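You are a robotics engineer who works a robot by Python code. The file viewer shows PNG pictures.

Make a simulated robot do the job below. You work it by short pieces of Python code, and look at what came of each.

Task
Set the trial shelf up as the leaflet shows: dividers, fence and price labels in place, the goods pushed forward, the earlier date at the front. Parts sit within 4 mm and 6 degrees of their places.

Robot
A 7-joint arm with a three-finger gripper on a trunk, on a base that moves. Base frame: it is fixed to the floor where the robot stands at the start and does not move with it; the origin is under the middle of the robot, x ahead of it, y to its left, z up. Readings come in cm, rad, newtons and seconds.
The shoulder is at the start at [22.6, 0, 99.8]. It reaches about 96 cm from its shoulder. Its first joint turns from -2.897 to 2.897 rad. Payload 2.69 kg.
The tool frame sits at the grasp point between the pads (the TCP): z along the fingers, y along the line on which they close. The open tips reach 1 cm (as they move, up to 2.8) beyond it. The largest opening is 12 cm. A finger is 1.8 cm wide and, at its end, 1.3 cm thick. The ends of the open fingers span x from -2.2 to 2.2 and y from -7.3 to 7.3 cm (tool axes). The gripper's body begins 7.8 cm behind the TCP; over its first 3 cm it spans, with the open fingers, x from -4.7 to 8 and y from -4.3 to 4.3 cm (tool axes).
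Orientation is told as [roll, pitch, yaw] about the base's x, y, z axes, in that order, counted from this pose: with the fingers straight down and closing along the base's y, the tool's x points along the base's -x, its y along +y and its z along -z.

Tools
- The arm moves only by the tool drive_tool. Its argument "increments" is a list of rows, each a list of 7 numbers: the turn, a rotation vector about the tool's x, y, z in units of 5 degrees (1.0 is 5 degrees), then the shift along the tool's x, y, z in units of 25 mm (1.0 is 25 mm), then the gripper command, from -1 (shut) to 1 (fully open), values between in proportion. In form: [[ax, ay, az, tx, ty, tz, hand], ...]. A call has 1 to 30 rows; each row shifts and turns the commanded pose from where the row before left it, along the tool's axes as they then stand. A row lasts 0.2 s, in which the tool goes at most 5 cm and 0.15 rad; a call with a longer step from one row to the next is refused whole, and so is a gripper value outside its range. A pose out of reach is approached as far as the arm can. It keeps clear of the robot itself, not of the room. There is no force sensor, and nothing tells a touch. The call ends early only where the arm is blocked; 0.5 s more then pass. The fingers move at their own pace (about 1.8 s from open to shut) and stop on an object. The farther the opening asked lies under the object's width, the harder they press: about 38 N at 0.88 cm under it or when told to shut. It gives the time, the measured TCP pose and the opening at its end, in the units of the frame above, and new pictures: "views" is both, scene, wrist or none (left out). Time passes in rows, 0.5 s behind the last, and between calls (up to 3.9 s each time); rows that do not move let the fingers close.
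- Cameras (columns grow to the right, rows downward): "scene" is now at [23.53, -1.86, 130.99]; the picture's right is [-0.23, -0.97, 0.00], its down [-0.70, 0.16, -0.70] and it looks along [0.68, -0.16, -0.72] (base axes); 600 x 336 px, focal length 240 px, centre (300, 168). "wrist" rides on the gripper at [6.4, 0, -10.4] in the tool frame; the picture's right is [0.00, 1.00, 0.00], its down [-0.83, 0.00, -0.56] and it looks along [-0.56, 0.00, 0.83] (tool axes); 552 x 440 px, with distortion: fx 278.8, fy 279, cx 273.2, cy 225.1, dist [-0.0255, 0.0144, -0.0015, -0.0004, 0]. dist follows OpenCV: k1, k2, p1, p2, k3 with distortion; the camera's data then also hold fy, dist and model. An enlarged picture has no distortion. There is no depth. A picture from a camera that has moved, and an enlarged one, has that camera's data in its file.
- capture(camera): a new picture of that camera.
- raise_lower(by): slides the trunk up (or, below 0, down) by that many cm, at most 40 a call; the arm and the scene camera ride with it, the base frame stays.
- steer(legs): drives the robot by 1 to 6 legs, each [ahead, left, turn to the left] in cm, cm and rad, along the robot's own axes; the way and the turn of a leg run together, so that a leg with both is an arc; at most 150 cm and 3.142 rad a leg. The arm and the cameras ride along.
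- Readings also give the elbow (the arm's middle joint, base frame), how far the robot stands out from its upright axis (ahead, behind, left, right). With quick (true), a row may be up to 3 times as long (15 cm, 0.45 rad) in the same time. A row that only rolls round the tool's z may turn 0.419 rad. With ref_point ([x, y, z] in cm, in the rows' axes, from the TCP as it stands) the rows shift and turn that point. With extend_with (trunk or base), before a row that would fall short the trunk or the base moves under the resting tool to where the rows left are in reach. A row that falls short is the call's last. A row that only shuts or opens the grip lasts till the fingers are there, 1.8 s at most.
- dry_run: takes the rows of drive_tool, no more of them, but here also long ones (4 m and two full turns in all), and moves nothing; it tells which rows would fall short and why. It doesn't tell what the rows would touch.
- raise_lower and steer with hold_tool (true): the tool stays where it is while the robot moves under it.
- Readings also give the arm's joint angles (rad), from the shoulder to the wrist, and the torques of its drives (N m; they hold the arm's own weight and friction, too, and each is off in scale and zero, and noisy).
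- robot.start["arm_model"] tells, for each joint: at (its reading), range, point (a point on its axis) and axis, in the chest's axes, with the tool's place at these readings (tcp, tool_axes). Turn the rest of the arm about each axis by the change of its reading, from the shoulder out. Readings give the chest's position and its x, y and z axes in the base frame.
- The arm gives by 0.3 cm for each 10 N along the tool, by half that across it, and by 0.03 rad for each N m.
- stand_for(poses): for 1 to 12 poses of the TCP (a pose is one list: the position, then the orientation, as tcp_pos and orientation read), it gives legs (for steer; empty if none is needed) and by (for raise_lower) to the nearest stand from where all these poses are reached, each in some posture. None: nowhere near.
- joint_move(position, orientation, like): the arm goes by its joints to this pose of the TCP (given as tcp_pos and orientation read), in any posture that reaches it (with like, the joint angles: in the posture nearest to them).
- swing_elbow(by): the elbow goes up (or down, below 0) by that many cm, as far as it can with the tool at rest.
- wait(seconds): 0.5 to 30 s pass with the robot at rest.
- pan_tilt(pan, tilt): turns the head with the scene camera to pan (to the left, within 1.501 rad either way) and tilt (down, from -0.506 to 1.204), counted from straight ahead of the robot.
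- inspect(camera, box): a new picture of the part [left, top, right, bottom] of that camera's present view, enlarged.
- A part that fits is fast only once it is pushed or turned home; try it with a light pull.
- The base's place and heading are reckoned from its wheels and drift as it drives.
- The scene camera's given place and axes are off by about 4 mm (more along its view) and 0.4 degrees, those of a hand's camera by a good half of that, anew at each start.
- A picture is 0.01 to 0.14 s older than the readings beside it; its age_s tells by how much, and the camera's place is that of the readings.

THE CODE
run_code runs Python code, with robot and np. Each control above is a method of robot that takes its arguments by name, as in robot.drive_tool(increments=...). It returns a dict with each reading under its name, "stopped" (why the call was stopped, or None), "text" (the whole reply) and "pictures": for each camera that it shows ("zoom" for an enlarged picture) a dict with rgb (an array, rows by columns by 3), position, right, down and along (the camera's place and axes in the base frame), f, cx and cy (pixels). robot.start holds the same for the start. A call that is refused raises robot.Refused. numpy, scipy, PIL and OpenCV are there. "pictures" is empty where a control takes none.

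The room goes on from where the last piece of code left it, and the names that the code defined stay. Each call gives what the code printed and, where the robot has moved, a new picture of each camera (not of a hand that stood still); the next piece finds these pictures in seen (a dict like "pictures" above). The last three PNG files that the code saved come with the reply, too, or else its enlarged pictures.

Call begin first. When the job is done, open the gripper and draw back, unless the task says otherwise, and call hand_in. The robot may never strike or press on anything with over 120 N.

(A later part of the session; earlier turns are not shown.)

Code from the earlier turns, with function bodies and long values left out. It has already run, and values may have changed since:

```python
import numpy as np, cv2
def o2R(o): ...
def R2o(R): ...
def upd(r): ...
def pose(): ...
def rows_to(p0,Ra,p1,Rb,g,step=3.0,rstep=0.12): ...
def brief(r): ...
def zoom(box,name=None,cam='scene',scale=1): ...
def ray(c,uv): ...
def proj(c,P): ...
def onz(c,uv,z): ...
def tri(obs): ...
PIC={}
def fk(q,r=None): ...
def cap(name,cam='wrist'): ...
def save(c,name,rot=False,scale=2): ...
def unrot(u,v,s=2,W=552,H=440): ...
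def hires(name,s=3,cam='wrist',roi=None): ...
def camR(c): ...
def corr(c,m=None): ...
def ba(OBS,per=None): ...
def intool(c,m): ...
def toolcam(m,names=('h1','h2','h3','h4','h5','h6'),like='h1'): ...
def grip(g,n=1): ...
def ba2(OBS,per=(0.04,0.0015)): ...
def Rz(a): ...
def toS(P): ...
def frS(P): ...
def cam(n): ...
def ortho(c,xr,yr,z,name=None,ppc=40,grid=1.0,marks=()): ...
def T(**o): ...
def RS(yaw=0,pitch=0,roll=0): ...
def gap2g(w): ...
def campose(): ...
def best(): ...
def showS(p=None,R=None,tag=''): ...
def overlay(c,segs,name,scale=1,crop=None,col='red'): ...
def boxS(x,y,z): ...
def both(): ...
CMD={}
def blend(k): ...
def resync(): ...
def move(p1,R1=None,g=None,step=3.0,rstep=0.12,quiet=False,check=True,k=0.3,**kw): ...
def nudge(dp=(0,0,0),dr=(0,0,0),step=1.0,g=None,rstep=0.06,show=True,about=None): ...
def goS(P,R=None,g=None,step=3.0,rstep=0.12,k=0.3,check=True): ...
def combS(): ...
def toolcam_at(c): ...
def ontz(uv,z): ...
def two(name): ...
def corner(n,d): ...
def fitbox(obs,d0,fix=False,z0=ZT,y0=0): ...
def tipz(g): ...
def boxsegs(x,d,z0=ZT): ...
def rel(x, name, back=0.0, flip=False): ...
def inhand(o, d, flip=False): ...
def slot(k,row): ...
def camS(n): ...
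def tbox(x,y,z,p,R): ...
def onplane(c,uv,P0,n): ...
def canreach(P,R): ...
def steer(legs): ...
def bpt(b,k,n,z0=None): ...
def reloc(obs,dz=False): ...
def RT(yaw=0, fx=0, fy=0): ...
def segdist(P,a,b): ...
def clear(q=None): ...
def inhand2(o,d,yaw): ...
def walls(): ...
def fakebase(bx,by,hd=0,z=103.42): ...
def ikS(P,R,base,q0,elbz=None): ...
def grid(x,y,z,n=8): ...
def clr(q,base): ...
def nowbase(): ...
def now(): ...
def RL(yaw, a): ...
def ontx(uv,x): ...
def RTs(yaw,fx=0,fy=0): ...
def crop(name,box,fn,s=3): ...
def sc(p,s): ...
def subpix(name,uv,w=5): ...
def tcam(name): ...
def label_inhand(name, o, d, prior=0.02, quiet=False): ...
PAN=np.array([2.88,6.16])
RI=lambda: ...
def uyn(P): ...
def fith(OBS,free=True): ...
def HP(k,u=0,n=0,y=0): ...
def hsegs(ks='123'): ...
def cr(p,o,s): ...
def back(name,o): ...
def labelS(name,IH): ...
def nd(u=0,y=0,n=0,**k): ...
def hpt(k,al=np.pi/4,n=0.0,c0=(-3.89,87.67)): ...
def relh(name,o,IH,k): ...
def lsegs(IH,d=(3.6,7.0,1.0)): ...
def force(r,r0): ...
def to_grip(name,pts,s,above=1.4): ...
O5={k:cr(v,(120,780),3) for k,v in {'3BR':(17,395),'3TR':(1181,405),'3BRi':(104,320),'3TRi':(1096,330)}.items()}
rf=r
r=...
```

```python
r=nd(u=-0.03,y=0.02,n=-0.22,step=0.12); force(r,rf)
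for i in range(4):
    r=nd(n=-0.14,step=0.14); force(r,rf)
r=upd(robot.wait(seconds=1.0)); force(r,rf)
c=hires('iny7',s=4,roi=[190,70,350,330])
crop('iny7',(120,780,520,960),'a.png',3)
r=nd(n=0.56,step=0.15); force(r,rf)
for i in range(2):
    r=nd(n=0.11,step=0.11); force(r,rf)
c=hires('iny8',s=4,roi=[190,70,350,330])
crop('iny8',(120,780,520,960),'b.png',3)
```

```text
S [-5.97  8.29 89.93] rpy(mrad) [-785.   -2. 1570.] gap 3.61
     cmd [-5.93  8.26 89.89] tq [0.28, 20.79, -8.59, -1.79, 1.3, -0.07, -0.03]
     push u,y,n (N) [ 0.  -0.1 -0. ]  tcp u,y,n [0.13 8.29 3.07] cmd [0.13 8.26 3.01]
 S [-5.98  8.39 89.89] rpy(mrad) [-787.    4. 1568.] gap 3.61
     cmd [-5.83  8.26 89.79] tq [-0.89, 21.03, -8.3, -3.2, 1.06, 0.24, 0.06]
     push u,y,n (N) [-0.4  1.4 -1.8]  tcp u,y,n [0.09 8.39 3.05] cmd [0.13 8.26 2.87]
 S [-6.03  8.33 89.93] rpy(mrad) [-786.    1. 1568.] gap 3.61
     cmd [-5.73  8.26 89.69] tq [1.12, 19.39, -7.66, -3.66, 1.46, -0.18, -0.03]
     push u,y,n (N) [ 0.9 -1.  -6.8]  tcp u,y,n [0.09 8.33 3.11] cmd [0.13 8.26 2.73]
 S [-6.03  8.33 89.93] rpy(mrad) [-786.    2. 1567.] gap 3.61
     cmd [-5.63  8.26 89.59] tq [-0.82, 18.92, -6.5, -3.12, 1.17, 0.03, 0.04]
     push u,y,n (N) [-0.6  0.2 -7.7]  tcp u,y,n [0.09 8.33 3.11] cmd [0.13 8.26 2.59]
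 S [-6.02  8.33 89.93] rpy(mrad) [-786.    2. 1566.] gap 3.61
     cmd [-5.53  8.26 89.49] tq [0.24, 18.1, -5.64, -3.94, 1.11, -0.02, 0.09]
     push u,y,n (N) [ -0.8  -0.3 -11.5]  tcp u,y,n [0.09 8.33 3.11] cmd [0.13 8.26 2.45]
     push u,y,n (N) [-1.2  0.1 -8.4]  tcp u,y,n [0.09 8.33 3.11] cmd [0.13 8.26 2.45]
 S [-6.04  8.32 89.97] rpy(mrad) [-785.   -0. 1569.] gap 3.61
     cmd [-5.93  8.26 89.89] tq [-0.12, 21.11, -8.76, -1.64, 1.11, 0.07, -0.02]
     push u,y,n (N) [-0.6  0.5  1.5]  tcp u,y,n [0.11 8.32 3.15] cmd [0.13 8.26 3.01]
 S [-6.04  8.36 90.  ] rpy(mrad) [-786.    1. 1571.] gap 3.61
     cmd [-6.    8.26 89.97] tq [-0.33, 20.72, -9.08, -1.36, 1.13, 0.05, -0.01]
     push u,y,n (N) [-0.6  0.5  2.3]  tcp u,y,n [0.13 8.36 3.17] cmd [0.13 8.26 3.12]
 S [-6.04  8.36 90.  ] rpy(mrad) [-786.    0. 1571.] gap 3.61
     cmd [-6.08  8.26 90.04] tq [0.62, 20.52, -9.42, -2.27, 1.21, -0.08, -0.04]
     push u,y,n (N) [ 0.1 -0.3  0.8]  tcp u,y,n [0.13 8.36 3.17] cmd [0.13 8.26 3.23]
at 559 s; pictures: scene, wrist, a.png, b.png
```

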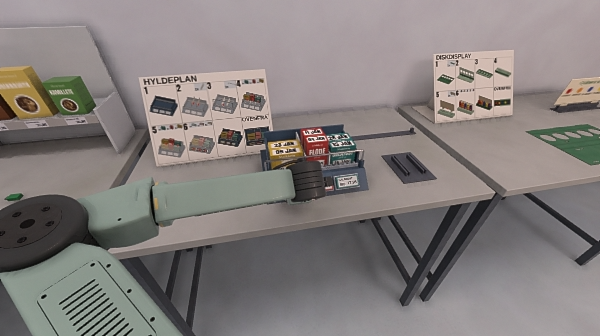

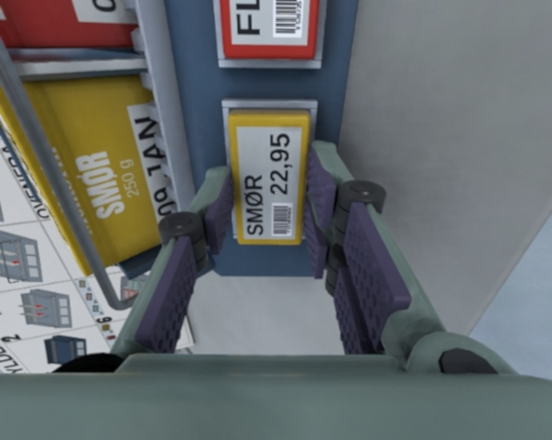

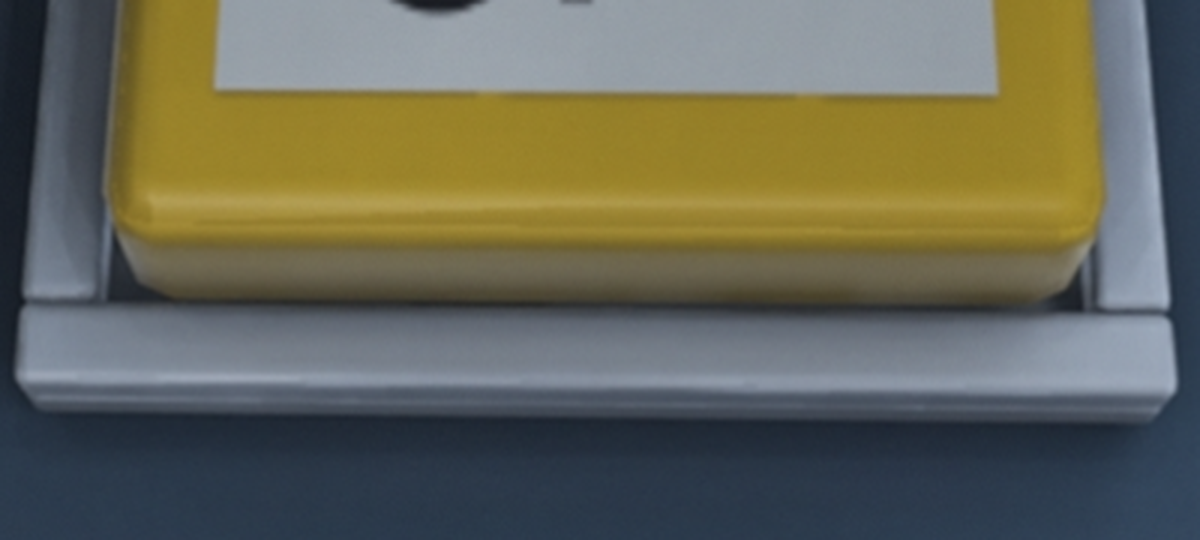

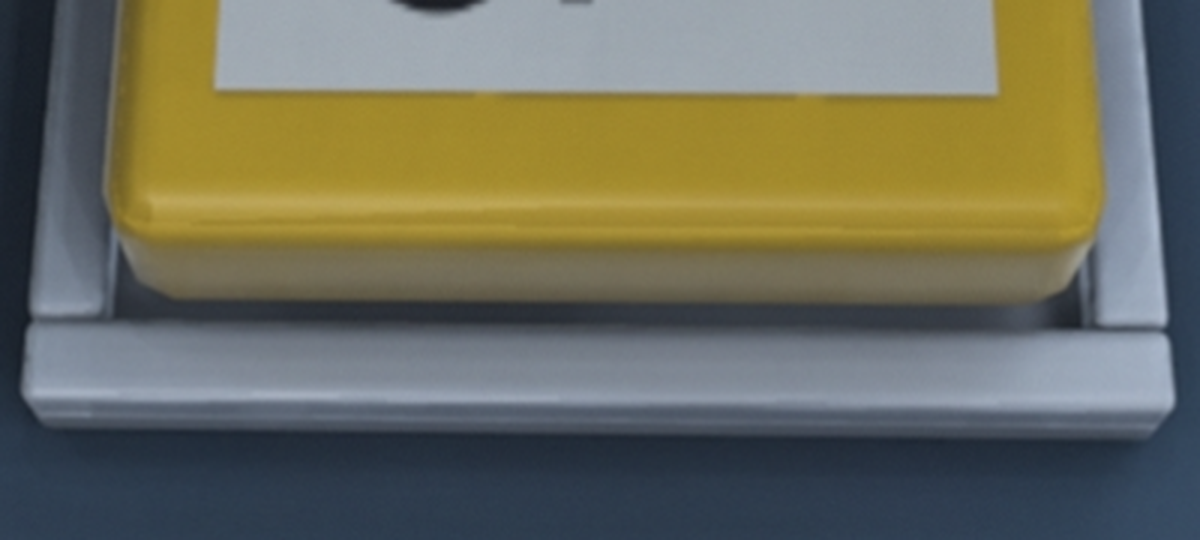

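```python
r=nd(n=-0.3,step=0.12); force(r,rf)
grip(gap2g(4.5))
r=nd(n=1.0,step=0.4)
r=nd(n=1.0,step=0.5); rf=r; force(r,rf)
c=hires('iny9',s=4,roi=[190,0,350,330]); save(c,'a.png',scale=1.0)
```

```text
S [-5.95  8.34 89.87] rpy(mrad) [-786.   -1. 1569.] gap 3.61
     cmd [-5.87  8.26 89.83] tq [0.21, 19.72, -8.61, -2.0, 1.21, -0.19, 0.01]
     push u,y,n (N) [-0.2 -0.7 -1.4]  tcp u,y,n [0.1  8.34 3.02] cmd [0.13 8.26 2.93]
t 560.7 tcp [56.44, -12.3, 89.85] o [-0.785, 0.001, 1.499] gap 4.5 stop None elbow [32.94, 24.31, 110.25] q [-0.885, 1.765, 1.562, 2.295, 2.21, 1.367, 0.033]
 S [-6.62  8.2  90.54] rpy(mrad) [-785.   -0. 1568.] gap 4.5
     cmd [-6.58  8.26 90.54] tq [0.36, 20.98, -9.24, -2.61, 1.07, 0.11, -0.07]
 S [-7.4   8.27 91.3 ] rpy(mrad) [-785.    0. 1569.] gap 4.5
     cmd [-7.28  8.26 91.25] tq [0.43, 20.88, -8.91, -2.22, 1.11, 0.06, -0.06]
     push u,y,n (N) [0. 0. 0.]  tcp u,y,n [0.08 8.27 5.05] cmd [0.13 8.26 4.93]
at 563 s; pictures: scene, wrist, a.png
```

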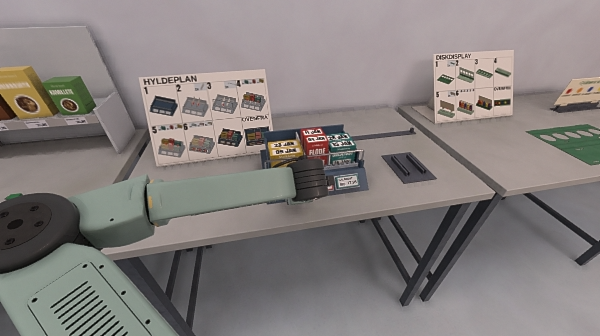

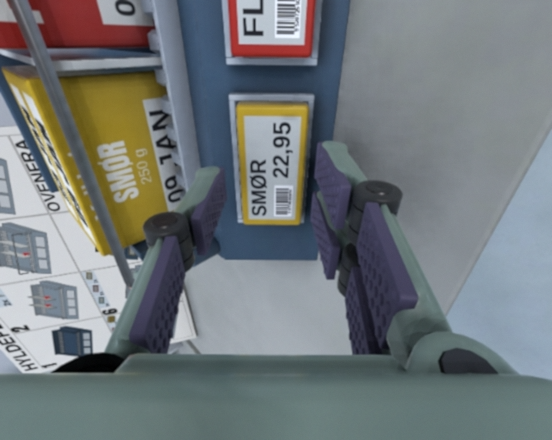

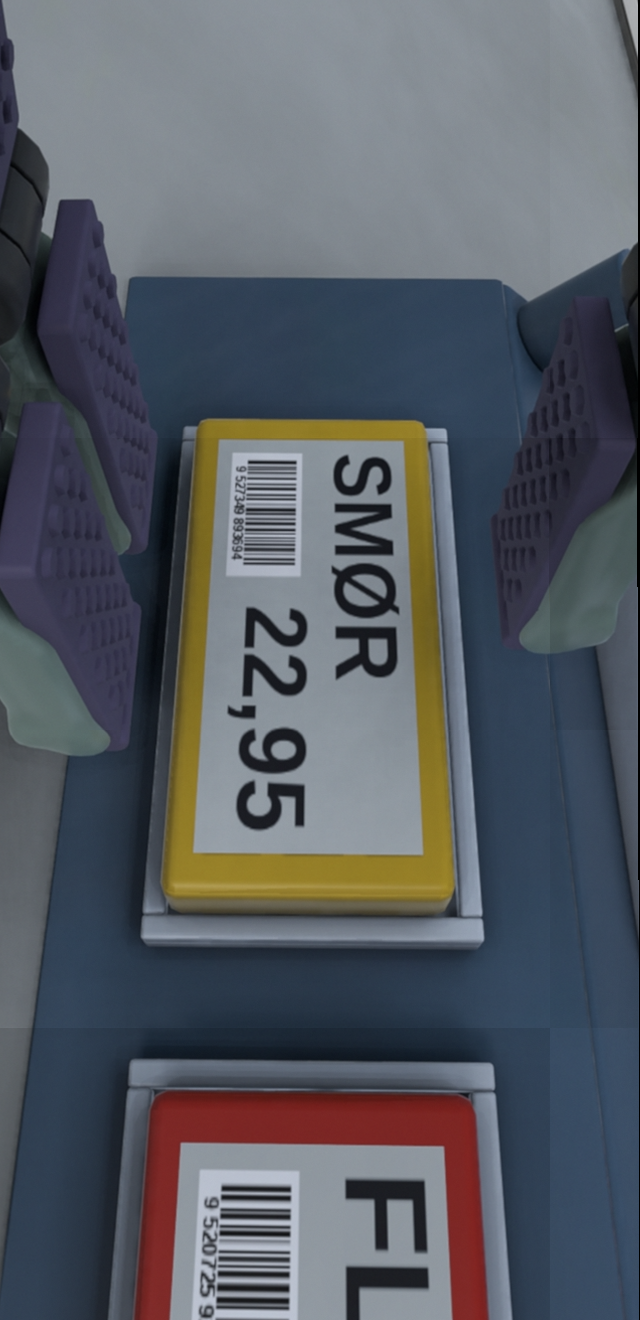

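```python
grip(gap2g(1.0))
r=nd(u=-0.08,y=-0.05,n=-1.0,step=0.3); rf=r; force(r,rf)
for i in range(8):
    r=nd(n=-0.14,step=0.14); force(r,rf)
    if uyn(toS(best()[0]))[2]-uyn(toS(CMD['p']))[2]>0.45: break
c=hires('iny10',s=4,roi=[190,70,350,330]); save(c,'a.png',scale=1.0)
```

```text
t 563.6 tcp [55.03, -12.35, 91.23] o [-0.786, 0.0, 1.499] gap 1.01 stop None elbow [32.67, 24.56, 111.12] q [-0.901, 1.785, 1.518, 2.33, 2.169, 1.391, 0.026]
 S [-6.62  8.33 90.39] rpy(mrad) [-783.    0. 1568.] gap 1.01
     cmd [-6.63  8.21 90.48] tq [0.58, 20.54, -8.79, -1.74, 1.25, -0.04, 0.04]
     push u,y,n (N) [0. 0. 0.]  tcp u,y,n [-0.    8.33  3.85] cmd [0.05 8.21 3.93]
 S [-6.56  8.33 90.38] rpy(mrad) [-785.   -0. 1569.] gap 1.01
     cmd [-6.53  8.21 90.38] tq [0.04, 20.19, -8.58, -2.21, 0.74, -0.23, 0.02]
     push u,y,n (N) [-1.5 -0.5 -1.5]  tcp u,y,n [0.03 8.33 3.81] cmd [0.05 8.21 3.79]
 S [-6.57  8.35 90.4 ] rpy(mrad) [-785.    0. 1568.] gap 0.97
     cmd [-6.44  8.21 90.28] tq [0.56, 18.44, -7.21, -2.37, 0.86, -0.32, -0.04]
     push u,y,n (N) [-1.6 -1.2 -6.3]  tcp u,y,n [0.04 8.35 3.82] cmd [0.05 8.21 3.65]
 S [-6.58  8.36 90.44] rpy(mrad) [-787.   -0. 1568.] gap 0.97
     cmd [-6.34  8.21 90.19] tq [1.97, 18.29, -6.6, -3.27, 0.94, -0.48, 0.02]
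     push u,y,n (N) [-1.1 -2.3 -9.8]  tcp u,y,n [0.06 8.36 3.86] cmd [0.05 8.21 3.51]
 S [-6.6   8.28 90.51] rpy(mrad) [-787.   -0. 1568.] gap 0.97
     cmd [-6.24  8.21 90.09] tq [1.94, 17.47, -5.92, -3.11, 1.07, -0.6, 0.01]
     push u,y,n (N) [ -0.9  -2.8 -12.2]  tcp u,y,n [0.09 8.28 3.93] cmd [0.05 8.21 3.37]
at 567 s; pictures: scene, wrist, a.png
```

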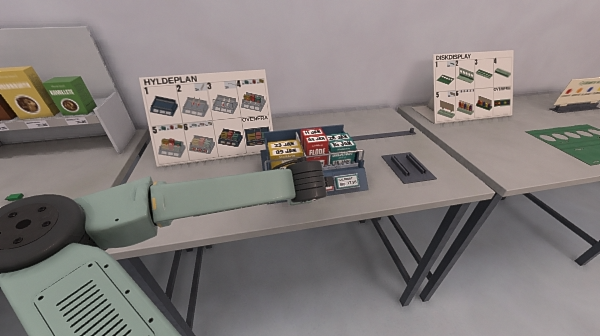

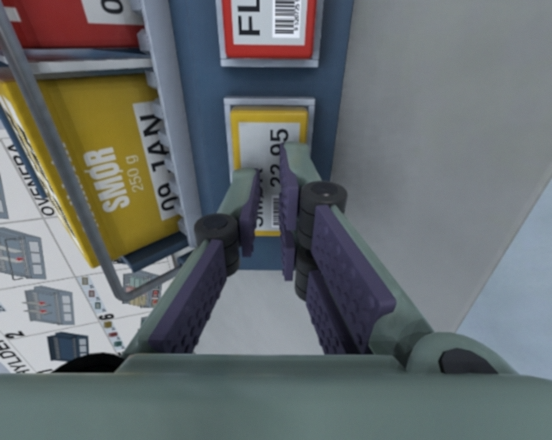

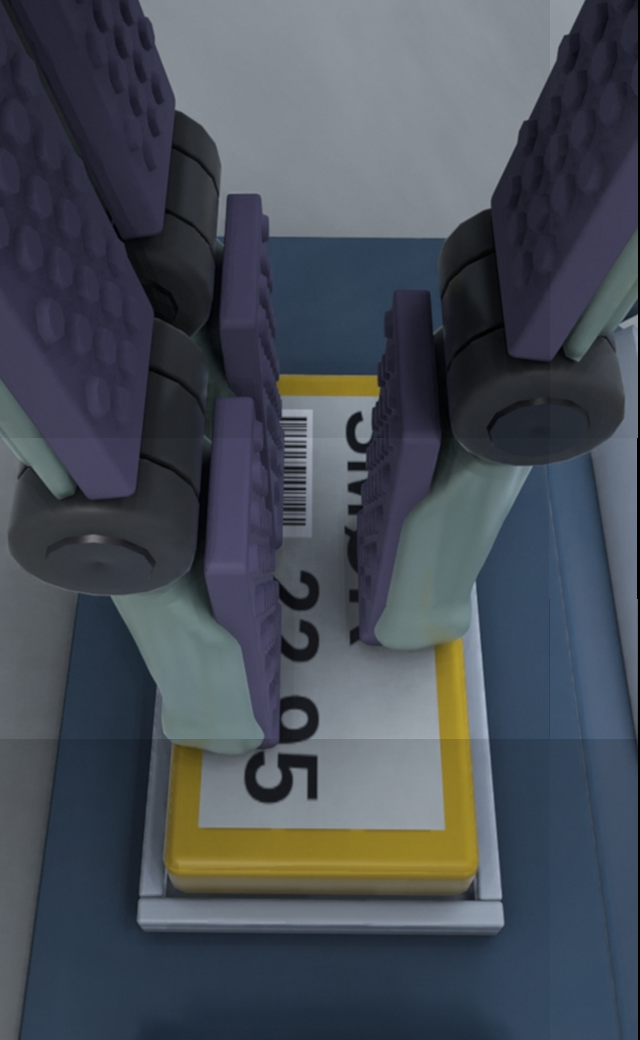

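```python
r=nd(n=0.6,step=0.2)
r=nd(n=1.1,step=0.4)
grip(gap2g(4.5))
c=hires('iny11',s=4,roi=[190,0,350,330]); save(c,'a.png',scale=1.0)
r=nd(u=0.06,y=0.03,n=-1.75,step=0.3); force(r,rf)
c=hires('iny12',s=4,roi=[150,70,390,330]); save(c,'b.png',scale=1.0)
```

```text
S [-6.74  8.35 90.45] rpy(mrad) [-784.   -1. 1569.] gap 0.98
     cmd [-6.66  8.21 90.51] tq [0.43, 21.44, -8.98, -1.73, 1.23, 0.07, -0.11]
 S [-7.52  8.2  91.42] rpy(mrad) [-784.   -1. 1568.] gap 0.98
     cmd [-7.44  8.21 91.29] tq [-0.38, 20.65, -8.25, -1.88, 1.13, 0.04, -0.07]
t 569.5 tcp [54.88, -12.41, 91.45] o [-0.785, -0.003, 1.498] gap 4.49 stop None elbow [32.37, 24.58, 111.28] q [-0.901, 1.789, 1.515, 2.335, 2.166, 1.395, 0.021]
 S [-6.25  8.25 90.13] rpy(mrad) [-785.   -2. 1568.] gap 4.49
     cmd [-6.16  8.24 90.09] tq [0.69, 21.45, -9.16, -1.77, 1.05, 0.0, -0.05]
     push u,y,n (N) [-0.5  0.3  1.8]  tcp u,y,n [0.07 8.25 3.4 ] cmd [0.11 8.24 3.32]
at 571 s; pictures: scene, wrist, a.png, b.png
```

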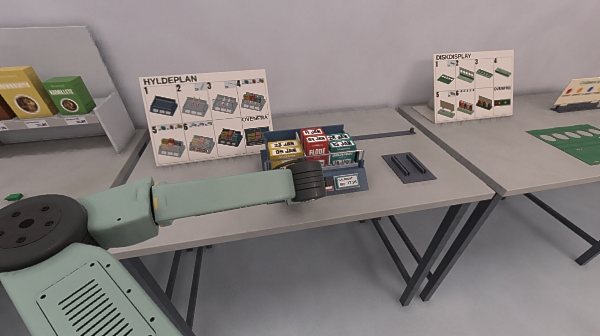

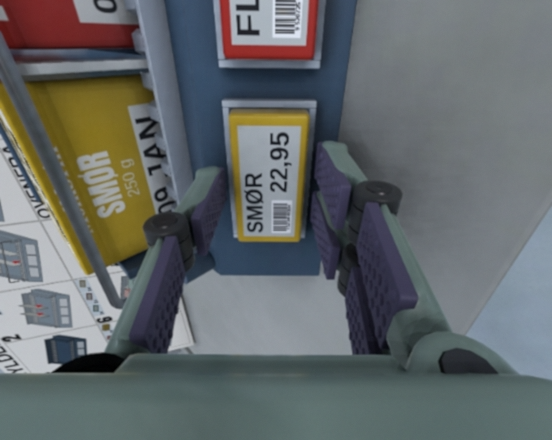

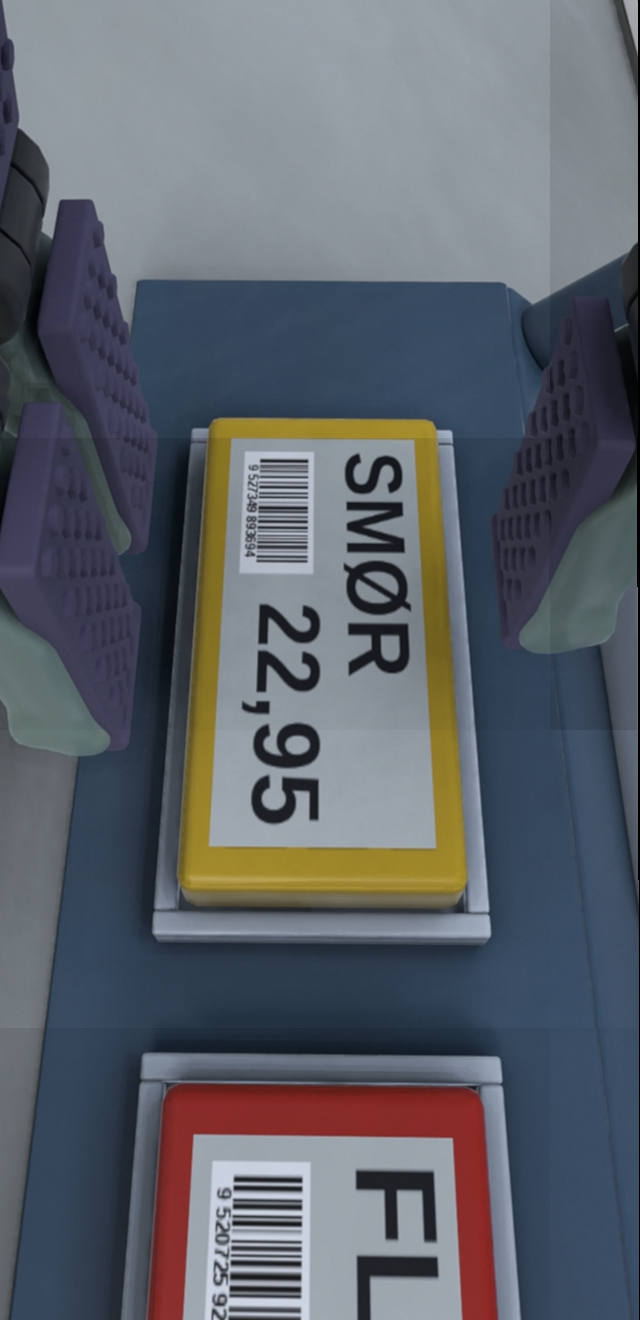

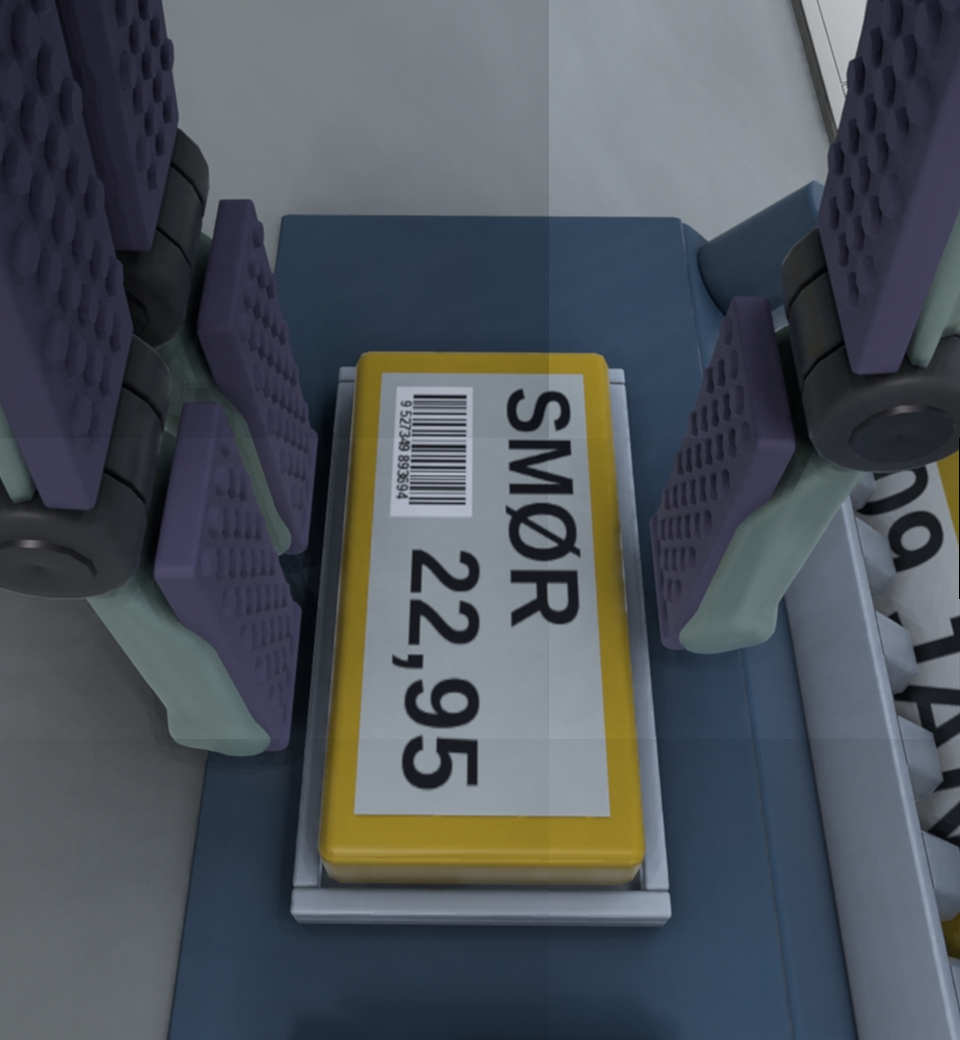

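```python
grip(gap2g(3.85)); r=grip(gap2g(3.0)); rf=r; force(r,rf)
c=hires('iny13',s=4,roi=[190,70,350,330]); crop('iny13',(120,780,520,960),'a.png',3)
for i in range(3):
    r=nd(n=0.11,step=0.11); force(r,rf)
c=hires('iny14',s=4,roi=[190,70,350,330]); crop('iny14',(120,780,520,960),'b.png',3)
```

```text
t 571.7 tcp [56.16, -12.37, 90.26] o [-0.785, -0.003, 1.498] gap 3.8 stop None elbow [32.85, 24.36, 110.8] q [-0.887, 1.77, 1.553, 2.3, 2.201, 1.372, 0.031]
t 572.5 tcp [56.17, -12.36, 90.26] o [-0.785, -0.003, 1.498] gap 3.6 stop None elbow [32.85, 24.36, 110.8] q [-0.887, 1.77, 1.553, 2.3, 2.203, 1.37, 0.031]
     push u,y,n (N) [0. 0. 0.]  tcp u,y,n [0.08 8.25 3.4 ] cmd [0.11 8.24 3.32]
 S [-6.37  8.35 90.18] rpy(mrad) [-784.    0. 1569.] gap 3.6
     cmd [-6.24  8.24 90.17] tq [-0.14, 21.78, -9.32, -1.51, 1.17, -0.03, 0.06]
     push u,y,n (N) [0.6 0.2 0.8]  tcp u,y,n [0.02 8.35 3.53] cmd [0.11 8.24 3.43]
 S [-6.32  8.28 90.23] rpy(mrad) [-785.    0. 1569.] gap 3.6
     cmd [-6.31  8.24 90.25] tq [-0.23, 21.57, -9.03, -2.24, 1.1, 0.04, 0.03]
     push u,y,n (N) [ 0.5  0.5 -0.9]  tcp u,y,n [0.09 8.28 3.53] cmd [0.11 8.24 3.54]
 S [-6.43  8.26 90.4 ] rpy(mrad) [-783.   -1. 1568.] gap 3.6
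     cmd [-6.39  8.24 90.33] tq [-0.6, 21.14, -9.15, -2.46, 1.17, -0.15, 0.07]
     push u,y,n (N) [ 0.9 -0.2 -2.2]  tcp u,y,n [0.13 8.26 3.73] cmd [0.11 8.24 3.65]
at 574 s; pictures: scene, wrist, a.png, b.png
```

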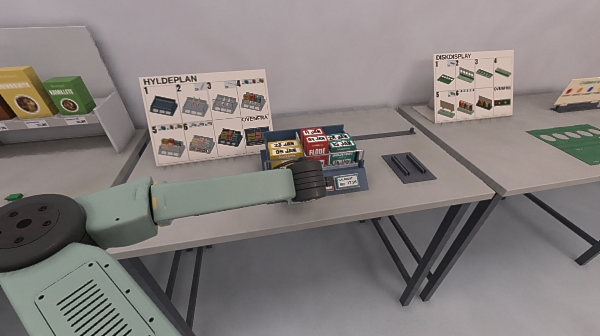

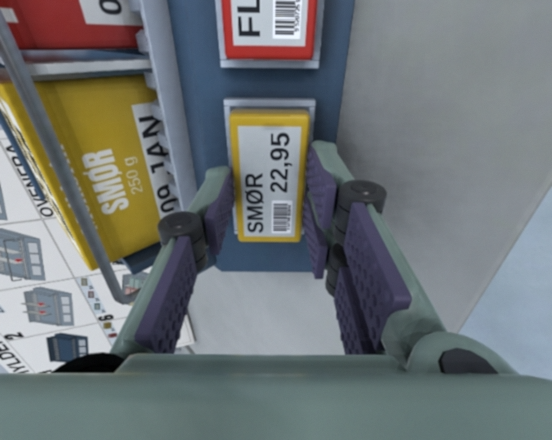

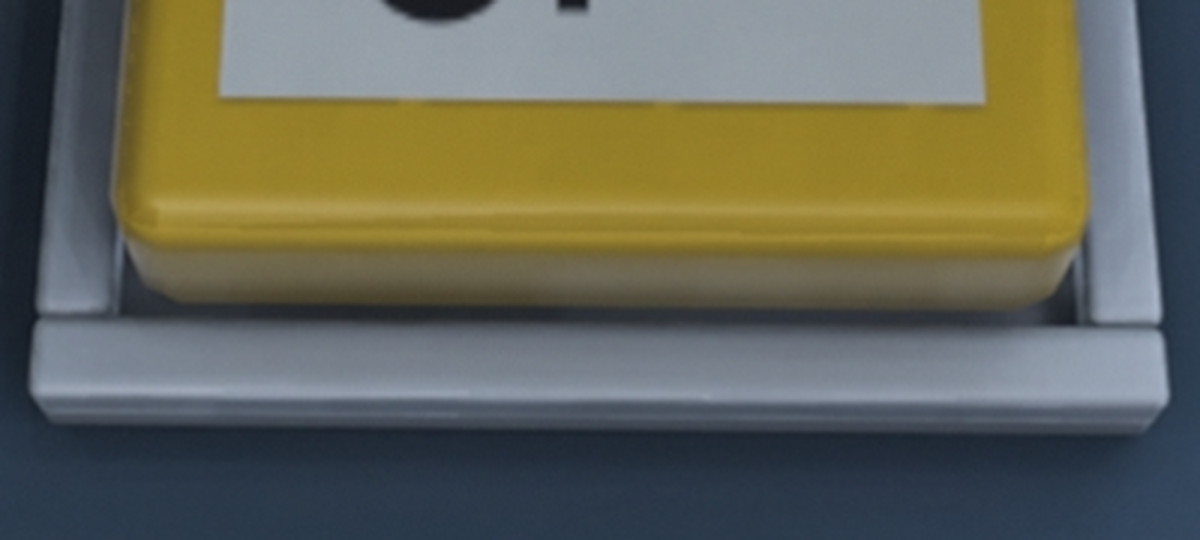

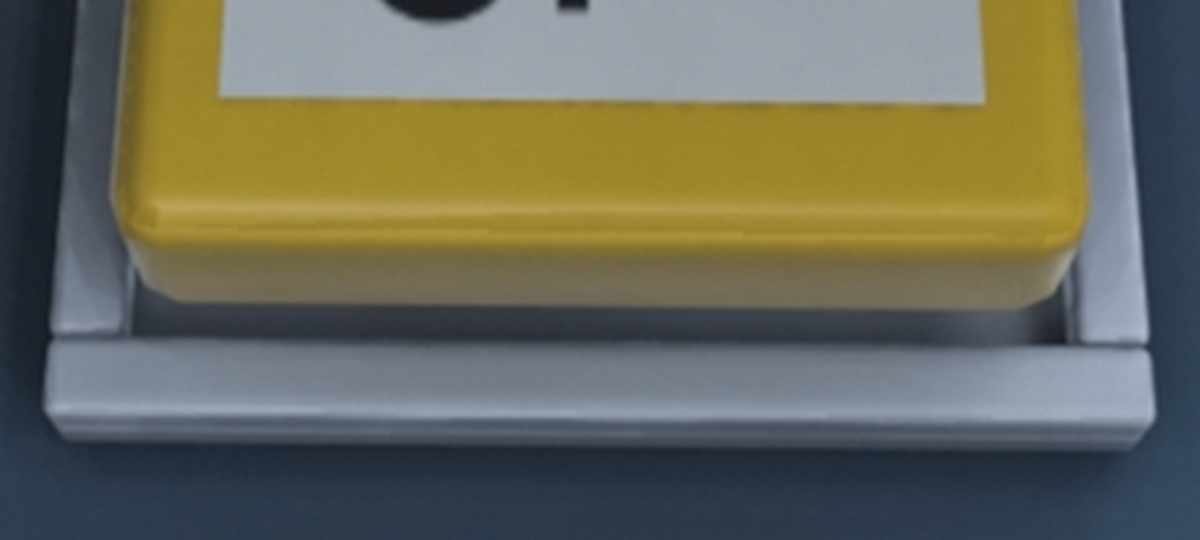

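```python
def rimw():
    z=robot.inspect(camera='wrist',box=[214,70,324,158])['pictures']['zoom']; return z
grip(gap2g(2.7)); 
for i in range(7):
    r=nd(n=-0.11,step=0.11,show=False); force(r,rf); print('      rpy',np.round(np.array(r['orientation'])*1000))
c=hires('iny15',s=4,roi=[190,70,350,330]); crop('iny15',(120,780,520,960),'a.png',3);crop('iny15',(150,300,490,440),'b.png',3)
```

```text
t 574.9 tcp [56.03, -12.3, 90.43] o [-0.782, -0.001, 1.499] gap 3.6 stop None elbow [32.43, 24.11, 110.65] q [-0.89, 1.775, 1.546, 2.307, 2.194, 1.375, 0.03]
     push u,y,n (N) [ 0.4 -0.3 -1.1]  tcp u,y,n [0.11 8.32 3.65] cmd [0.11 8.24 3.54]
      rpy [-782.   -1. 1499.]
     push u,y,n (N) [ 0.4  0.1 -1.3]  tcp u,y,n [0.04 8.25 3.45] cmd [0.11 8.24 3.43]
      rpy [-782.   -1. 1499.]
     push u,y,n (N) [ 0.5 -0.3 -1.7]  tcp u,y,n [0.08 8.26 3.39] cmd [0.11 8.24 3.32]
      rpy [-782.   -1. 1499.]
     push u,y,n (N) [ 1.3 -0.2 -3.7]  tcp u,y,n [0.01 8.36 3.37] cmd [0.11 8.24 3.21]
      rpy [-782.   -1. 1499.]
     push u,y,n (N) [ 1.2 -1.1 -6.8]  tcp u,y,n [0.05 8.35 3.37] cmd [0.11 8.24 3.1 ]
      rpy [-787.   -1. 1499.]
     push u,y,n (N) [ 1.6 -1.6 -9.5]  tcp u,y,n [0.05 8.35 3.36] cmd [0.11 8.24 2.99]
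      rpy [-787.   -1. 1499.]
     push u,y,n (N) [  2.1  -2.5 -12.5]  tcp u,y,n [0.05 8.34 3.36] cmd [0.11 8.24 2.88]
      rpy [-787.   -1. 1499.]
at 578 s; pictures: scene, wrist, a.png, b.png
```

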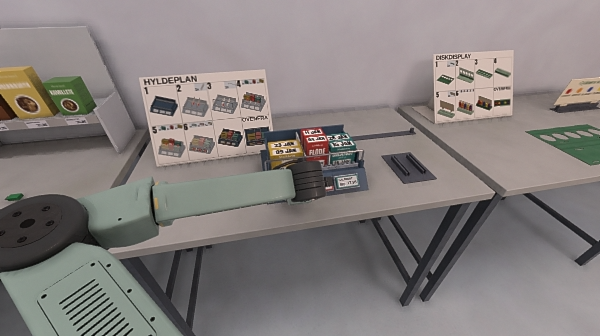

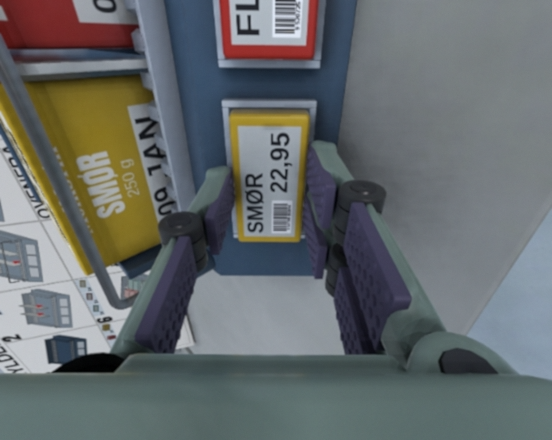

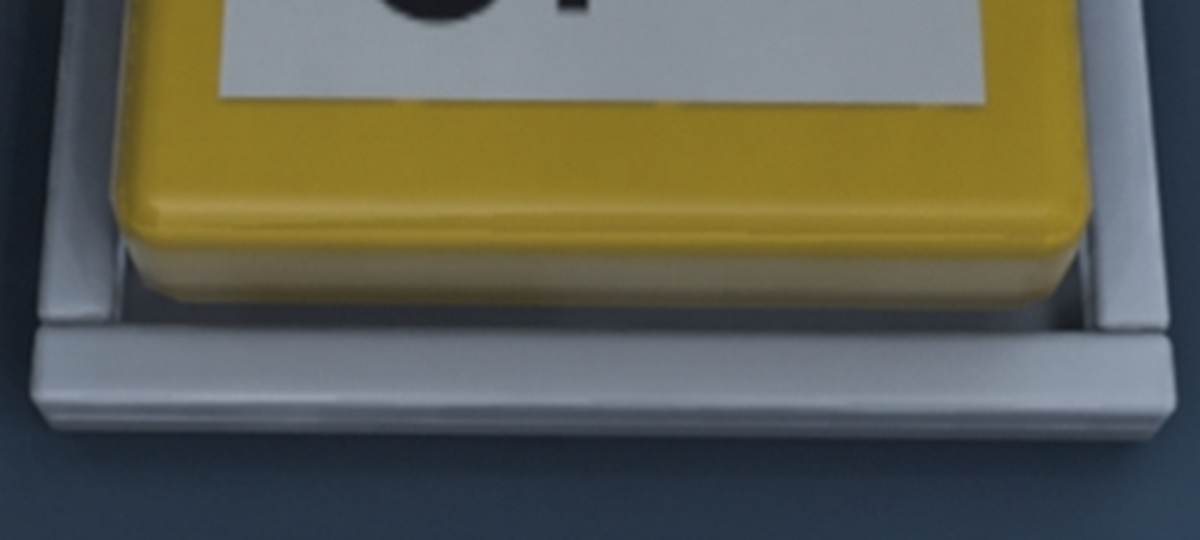

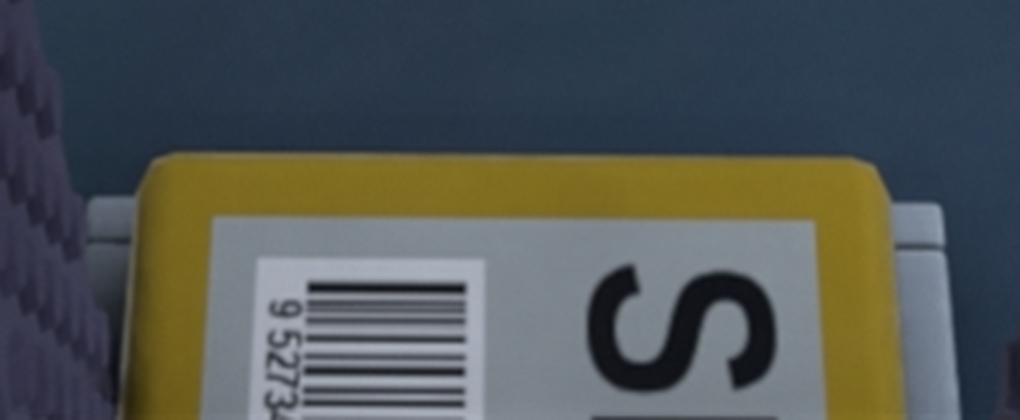

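```python
ref=PIC['iny15']['rgb']
def rim_state(name):
    g=cv2.cvtColor(PIC[name]['rgb'],cv2.COLOR_RGB2GRAY).astype(np.float32)
    g0=cv2.cvtColor(ref,cv2.COLOR_RGB2GRAY).astype(np.float32)
    out=[]
    for (x0,y0,x1,y1) in [(122,880,156,932),(484,880,522,932),(452,358,475,392)]:
        t=g0[y0:y1,x0:x1];w=g[y0-25:y1+25,x0-20:x1+20]
        t=cv2.resize(t,None,fx=4,fy=4,interpolation=cv2.INTER_CUBIC);w=cv2.resize(w,None,fx=4,fy=4,interpolation=cv2.INTER_CUBIC)
        m=cv2.matchTemplate(w,t,cv2.TM_CCOEFF_NORMED);_,_,_,l=cv2.minMaxLoc(m);out.append((l[0]/4-20,l[1]/4-25))
    print('      rim shifts px',out,'lift cm',round(-(out[1][0]-out[0][0])/360*13.9,2))
r=nd(n=0.3,step=0.15,show=False); force(r,rf)
for i in range(7):
    r=nd(n=0.06,step=0.06,show=False); force(r,rf)
    hires('t',s=4,roi=[190,70,350,330]); rim_state('t')
```

```text
push u,y,n (N) [ 0.3 -0.7 -3.1]  tcp u,y,n [0.05 8.33 3.36] cmd [0.11 8.24 3.18]
     push u,y,n (N) [ 0.4 -0.  -0.1]  tcp u,y,n [0.05 8.33 3.38] cmd [0.11 8.24 3.24]
      rim shifts px [(0.0, -1.5), (-0.75, -1.25), (-0.25, -0.5)] lift cm 0.03
     push u,y,n (N) [ 0.9  0.1 -2.1]  tcp u,y,n [0.06 8.33 3.37] cmd [0.11 8.24 3.3 ]
      rim shifts px [(-0.5, -1.0), (-1.0, -0.75), (-0.5, -0.25)] lift cm 0.02
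     push u,y,n (N) [ 0.7 -0.3 -1.4]  tcp u,y,n [0.16 8.34 3.37] cmd [0.11 8.24 3.36]
      rim shifts px [(1.0, 3.0), (-2.0, 3.25), (-1.0, 5.25)] lift cm 0.12
     push u,y,n (N) [0.5 0.5 0.3]  tcp u,y,n [0.08 8.3  3.44] cmd [0.11 8.24 3.42]
      rim shifts px [(3.0, 3.75), (-2.25, 4.0), (-1.0, 8.0)] lift cm 0.2
     push u,y,n (N) [ 0.9  0.3 -1.4]  tcp u,y,n [0.08 8.31 3.44] cmd [0.11 8.24 3.48]
      rim shifts px [(2.75, 4.75), (-2.0, 5.0), (-1.0, 8.75)] lift cm 0.18
     push u,y,n (N) [ 0.4  0.3 -0.1]  tcp u,y,n [0.17 8.17 3.57] cmd [0.11 8.24 3.54]
      rim shifts px [(0.0, -3.5), (-8.75, -3.5), (-5.5, 6.25)] lift cm 0.34
     push u,y,n (N) [0.6 0.5 0.4]  tcp u,y,n [0.02 8.24 3.58] cmd [0.11 8.24 3.6 ]
      rim shifts px [(6.75, -1.25), (-3.0, -1.25), (-1.25, 9.5)] lift cm 0.38
at 581 s; pictures: scene, wrist, 2574_zoom.png, 2575_zoom.png, 2576_zoom.png
```

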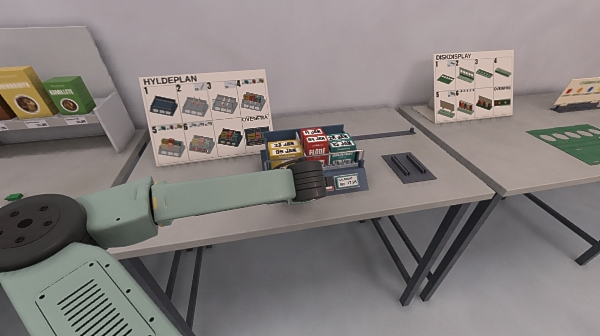

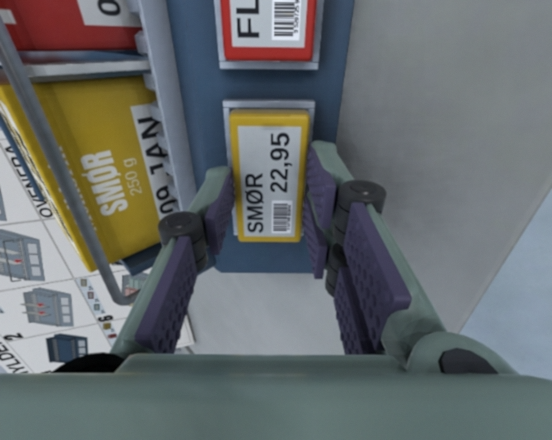

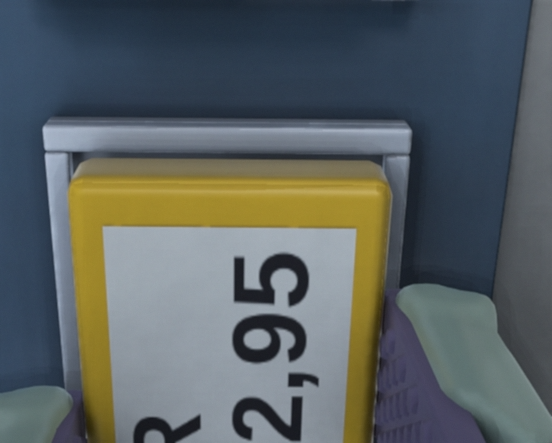

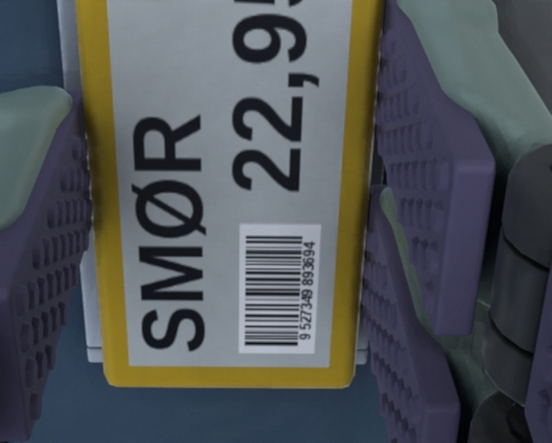

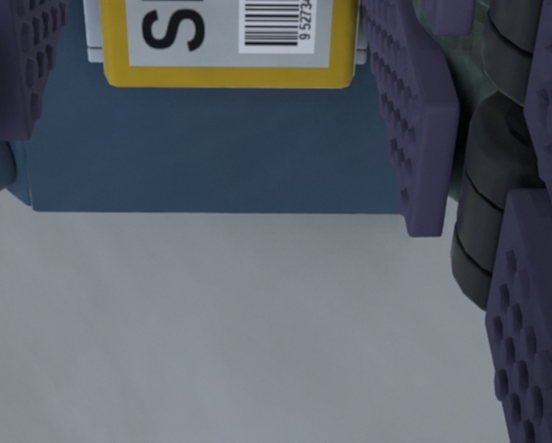

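```python
def panel(name,pts,s=1): return {k:subpix(name,sc(v,s)) for k,v in pts.items()}
def depth(name,pan,rim,k):
    ih=label_inhand(name,pan,PAN,prior=0.005); return relh(name,rim,ih,k)
a=lambda d:{k:cr(v,(120,780),3) for k,v in d.items()}
b=lambda d:{k:cr(v,(150,300),3) for k,v in d.items()}
f=lambda d,s=1:{k:sc(v,s) for k,v in d.items()}
print('green held');depth('ins5',panel('ins5',dict(FL=(219,364),BL=(423,366),BR=(452,814),FR=(191,812))),O5,'3')
print('red held');depth('inr4',panel('inr4',dict(FL=(218,370),BL=(423,371),BR=(454,824),FR=(191,823))),{**a({'2BR':(23,428),'2TR':(1193,432),'2BRi':(109,351),'2TRi':(1107,354)}),**f({'2BL':(177,364),'2TL':(464,365),'1BR':(180,297),'1TR':(457,298)})},'2')
print('yellow held 1');depth('iny5',panel('iny5',dict(FL=(219,360),BL=(423,362),BR=(453,812),FR=(191,809))),{**a({'1BR':(10,386),'1TR':(1176,399),'1BRi':(98,309),'1TRi':(1092,322)}),**b({'1BL':(77,169),'1TL':(941,176)})},'1')
print('yellow held 3');depth('iny15',panel('iny15',dict(FL=(221,372),BL=(421,373),BR=(448,814),FR=(193,812))),{**a({'1BR':(30,399),'1TR':(1177,409),'1BRi':(116,324),'1TRi':(1093,331)}),**b({'1BL':(86,196),'1TL':(943,203)})},'1')
print('yellow loose');depth('iny9',panel('iny9',dict(FL=(219,439),BL=(404,441),BR=(423,855),FR=(193,852))),f({'1BR':(140,938),'1TR':(485,941),'1BRi':(166,914),'1TRi':(459,917),'1BL':(183,426),'1TL':(447,428),'2BL':(130,1059),'2TL':(494,1063)}),'1')
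print('yellow pressed');depth('iny11',panel('iny11',dict(FL=(231,437),BL=(415,439),BR=(437,849),FR=(209,846))),f({'1BR':(152,934),'1TR':(491,937),'1BRi':(177,910),'1TRi':(466,913),'1BL':(191,428),'1TL':(453,430),'2BL':(142,1052),'2TL':(501,1056)}),'1')
print('red free');depth('inr6',panel('inr6',dict(FL=(329,423),BL=(450,424),BR=(461,693),FR=(321,692))),f({'2BR':(286,744),'2TR':(496,744),'2BRi':(303,729),'2TRi':(479,729),'2BL':(305,412),'2TL':(473,412),'3BL':(285,777),'3TL':(498,777),'1BR':(308,368),'1TR':(469,368)}),'2')
print('green free');depth('ins7',panel('ins7',dict(FL=(392,490),BL=(534,491),BR=(549,820),FR=(377,818)),1.2),f({'3BR':(333,883),'3TR':(590,885),'3BRi':(353,865),'3TRi':(571,867),'3BL':(361,477),'3TL':(566,478),'2BR':(363,454),'2TR':(565,456)},1.2),'3')
```

```text
green held
face centre in tool [-0.08 -0.01  2.43] rot mrad [ 1.  1. -2.] rms 0.2
label vs pocket u,y,n [ 0.    0.16 -0.33] rot mrad [-4.  1.  3.] rms 0.8 shift [-0.1   0.08 -0.01]
red held
face centre in tool [ 0.03 -0.01  2.4 ] rot mrad [ 0.  1. -4.] rms 0.26
label vs pocket u,y,n [-0.01  0.15 -0.28] rot mrad [ 0.  0. -1.] rms 0.9 shift [-0.04  0.03  0.02]
yellow held 1
face centre in tool [-0.1  -0.01  2.37] rot mrad [-1. -0. -2.] rms 0.18
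label vs pocket u,y,n [ 0.02  0.16 -0.31] rot mrad [2. 1. 3.] rms 0.7 shift [0.21 0.04 0.13]
yellow held 3
face centre in tool [-0.15 -0.01  2.7 ] rot mrad [0. 1. 1.] rms 0.11
label vs pocket u,y,n [-0.01  0.2  -0.39] rot mrad [-1.  1. -1.] rms 0.6 shift [-0.16  0.05  0.12]
yellow loose
face centre in tool [-0.09  0.13  4.41] rot mrad [1. 1. 1.] rms 0.19
label vs pocket u,y,n [-0.07  0.15 -0.42] rot mrad [-0.  1. -0.] rms 0.4 shift [-0.1   0.05  0.1 ]
yellow pressed
face centre in tool [-0.2  -0.05  4.54] rot mrad [1. 1. 1.] rms 0.21
label vs pocket u,y,n [-0.    0.18 -0.37] rot mrad [-1.  1.  0.] rms 0.5 shift [0.02 0.07 0.12]
red free
face centre in tool [ 0.05 -0.08  8.54] rot mrad [ 0.  1. -2.] rms 0.2
label vs pocket u,y,n [-0.    0.15 -0.45] rot mrad [ 2.  1. -6.] rms 0.8 shift [-0.11  0.06  0.04]
green free
face centre in tool [-0.04  0.03  7.93] rot mrad [ 0.  0. -2.] rms 0.15
label vs pocket u,y,n [-0.01  0.16 -0.42] rot mrad [-5. -1.  2.] rms 0.4 shift [-0.03 -0.01  0.09]
at 581 s; pictures: none, as the robot has not moved
```

```python
r=nd(u=0.04,y=0.02,n=-0.15,step=0.08,show=False); force(r,rf)
r=nd(n=-0.15,step=0.08,show=False); force(r,rf)
hires('t',s=4,roi=[190,70,350,330]); rim_state('t'); crop('t',(120,780,520,960),'a.png',3)
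grip(gap2g(4.5))
r=upd(robot.wait(seconds=1.0))
hires('t2',s=4,roi=[190,70,350,330]); rim_state('t2'); crop('t2',(120,780,520,960),'b.png',3)
```

```text
push u,y,n (N) [ 0.7 -0.1 -2.1]  tcp u,y,n [0.12 8.37 3.5 ] cmd [0.15 8.26 3.45]
     push u,y,n (N) [ 0.6 -0.1 -0.4]  tcp u,y,n [0.03 8.28 3.24] cmd [0.15 8.26 3.3 ]
      rim shifts px [(0.25, 2.0), (0.25, 2.25), (0.25, 1.5)] lift cm -0.0
t 583.1 tcp [56.18, -12.45, 90.03] o [-0.783, -0.001, 1.499] gap 4.51 stop None elbow [32.72, 24.07, 110.32] q [-0.888, 1.77, 1.555, 2.3, 2.203, 1.37, 0.031]
      rim shifts px [(0.75, 1.5), (0.5, 1.75), (0.5, 1.25)] lift cm 0.01
at 584 s; pictures: scene, wrist, a.png, b.png
```

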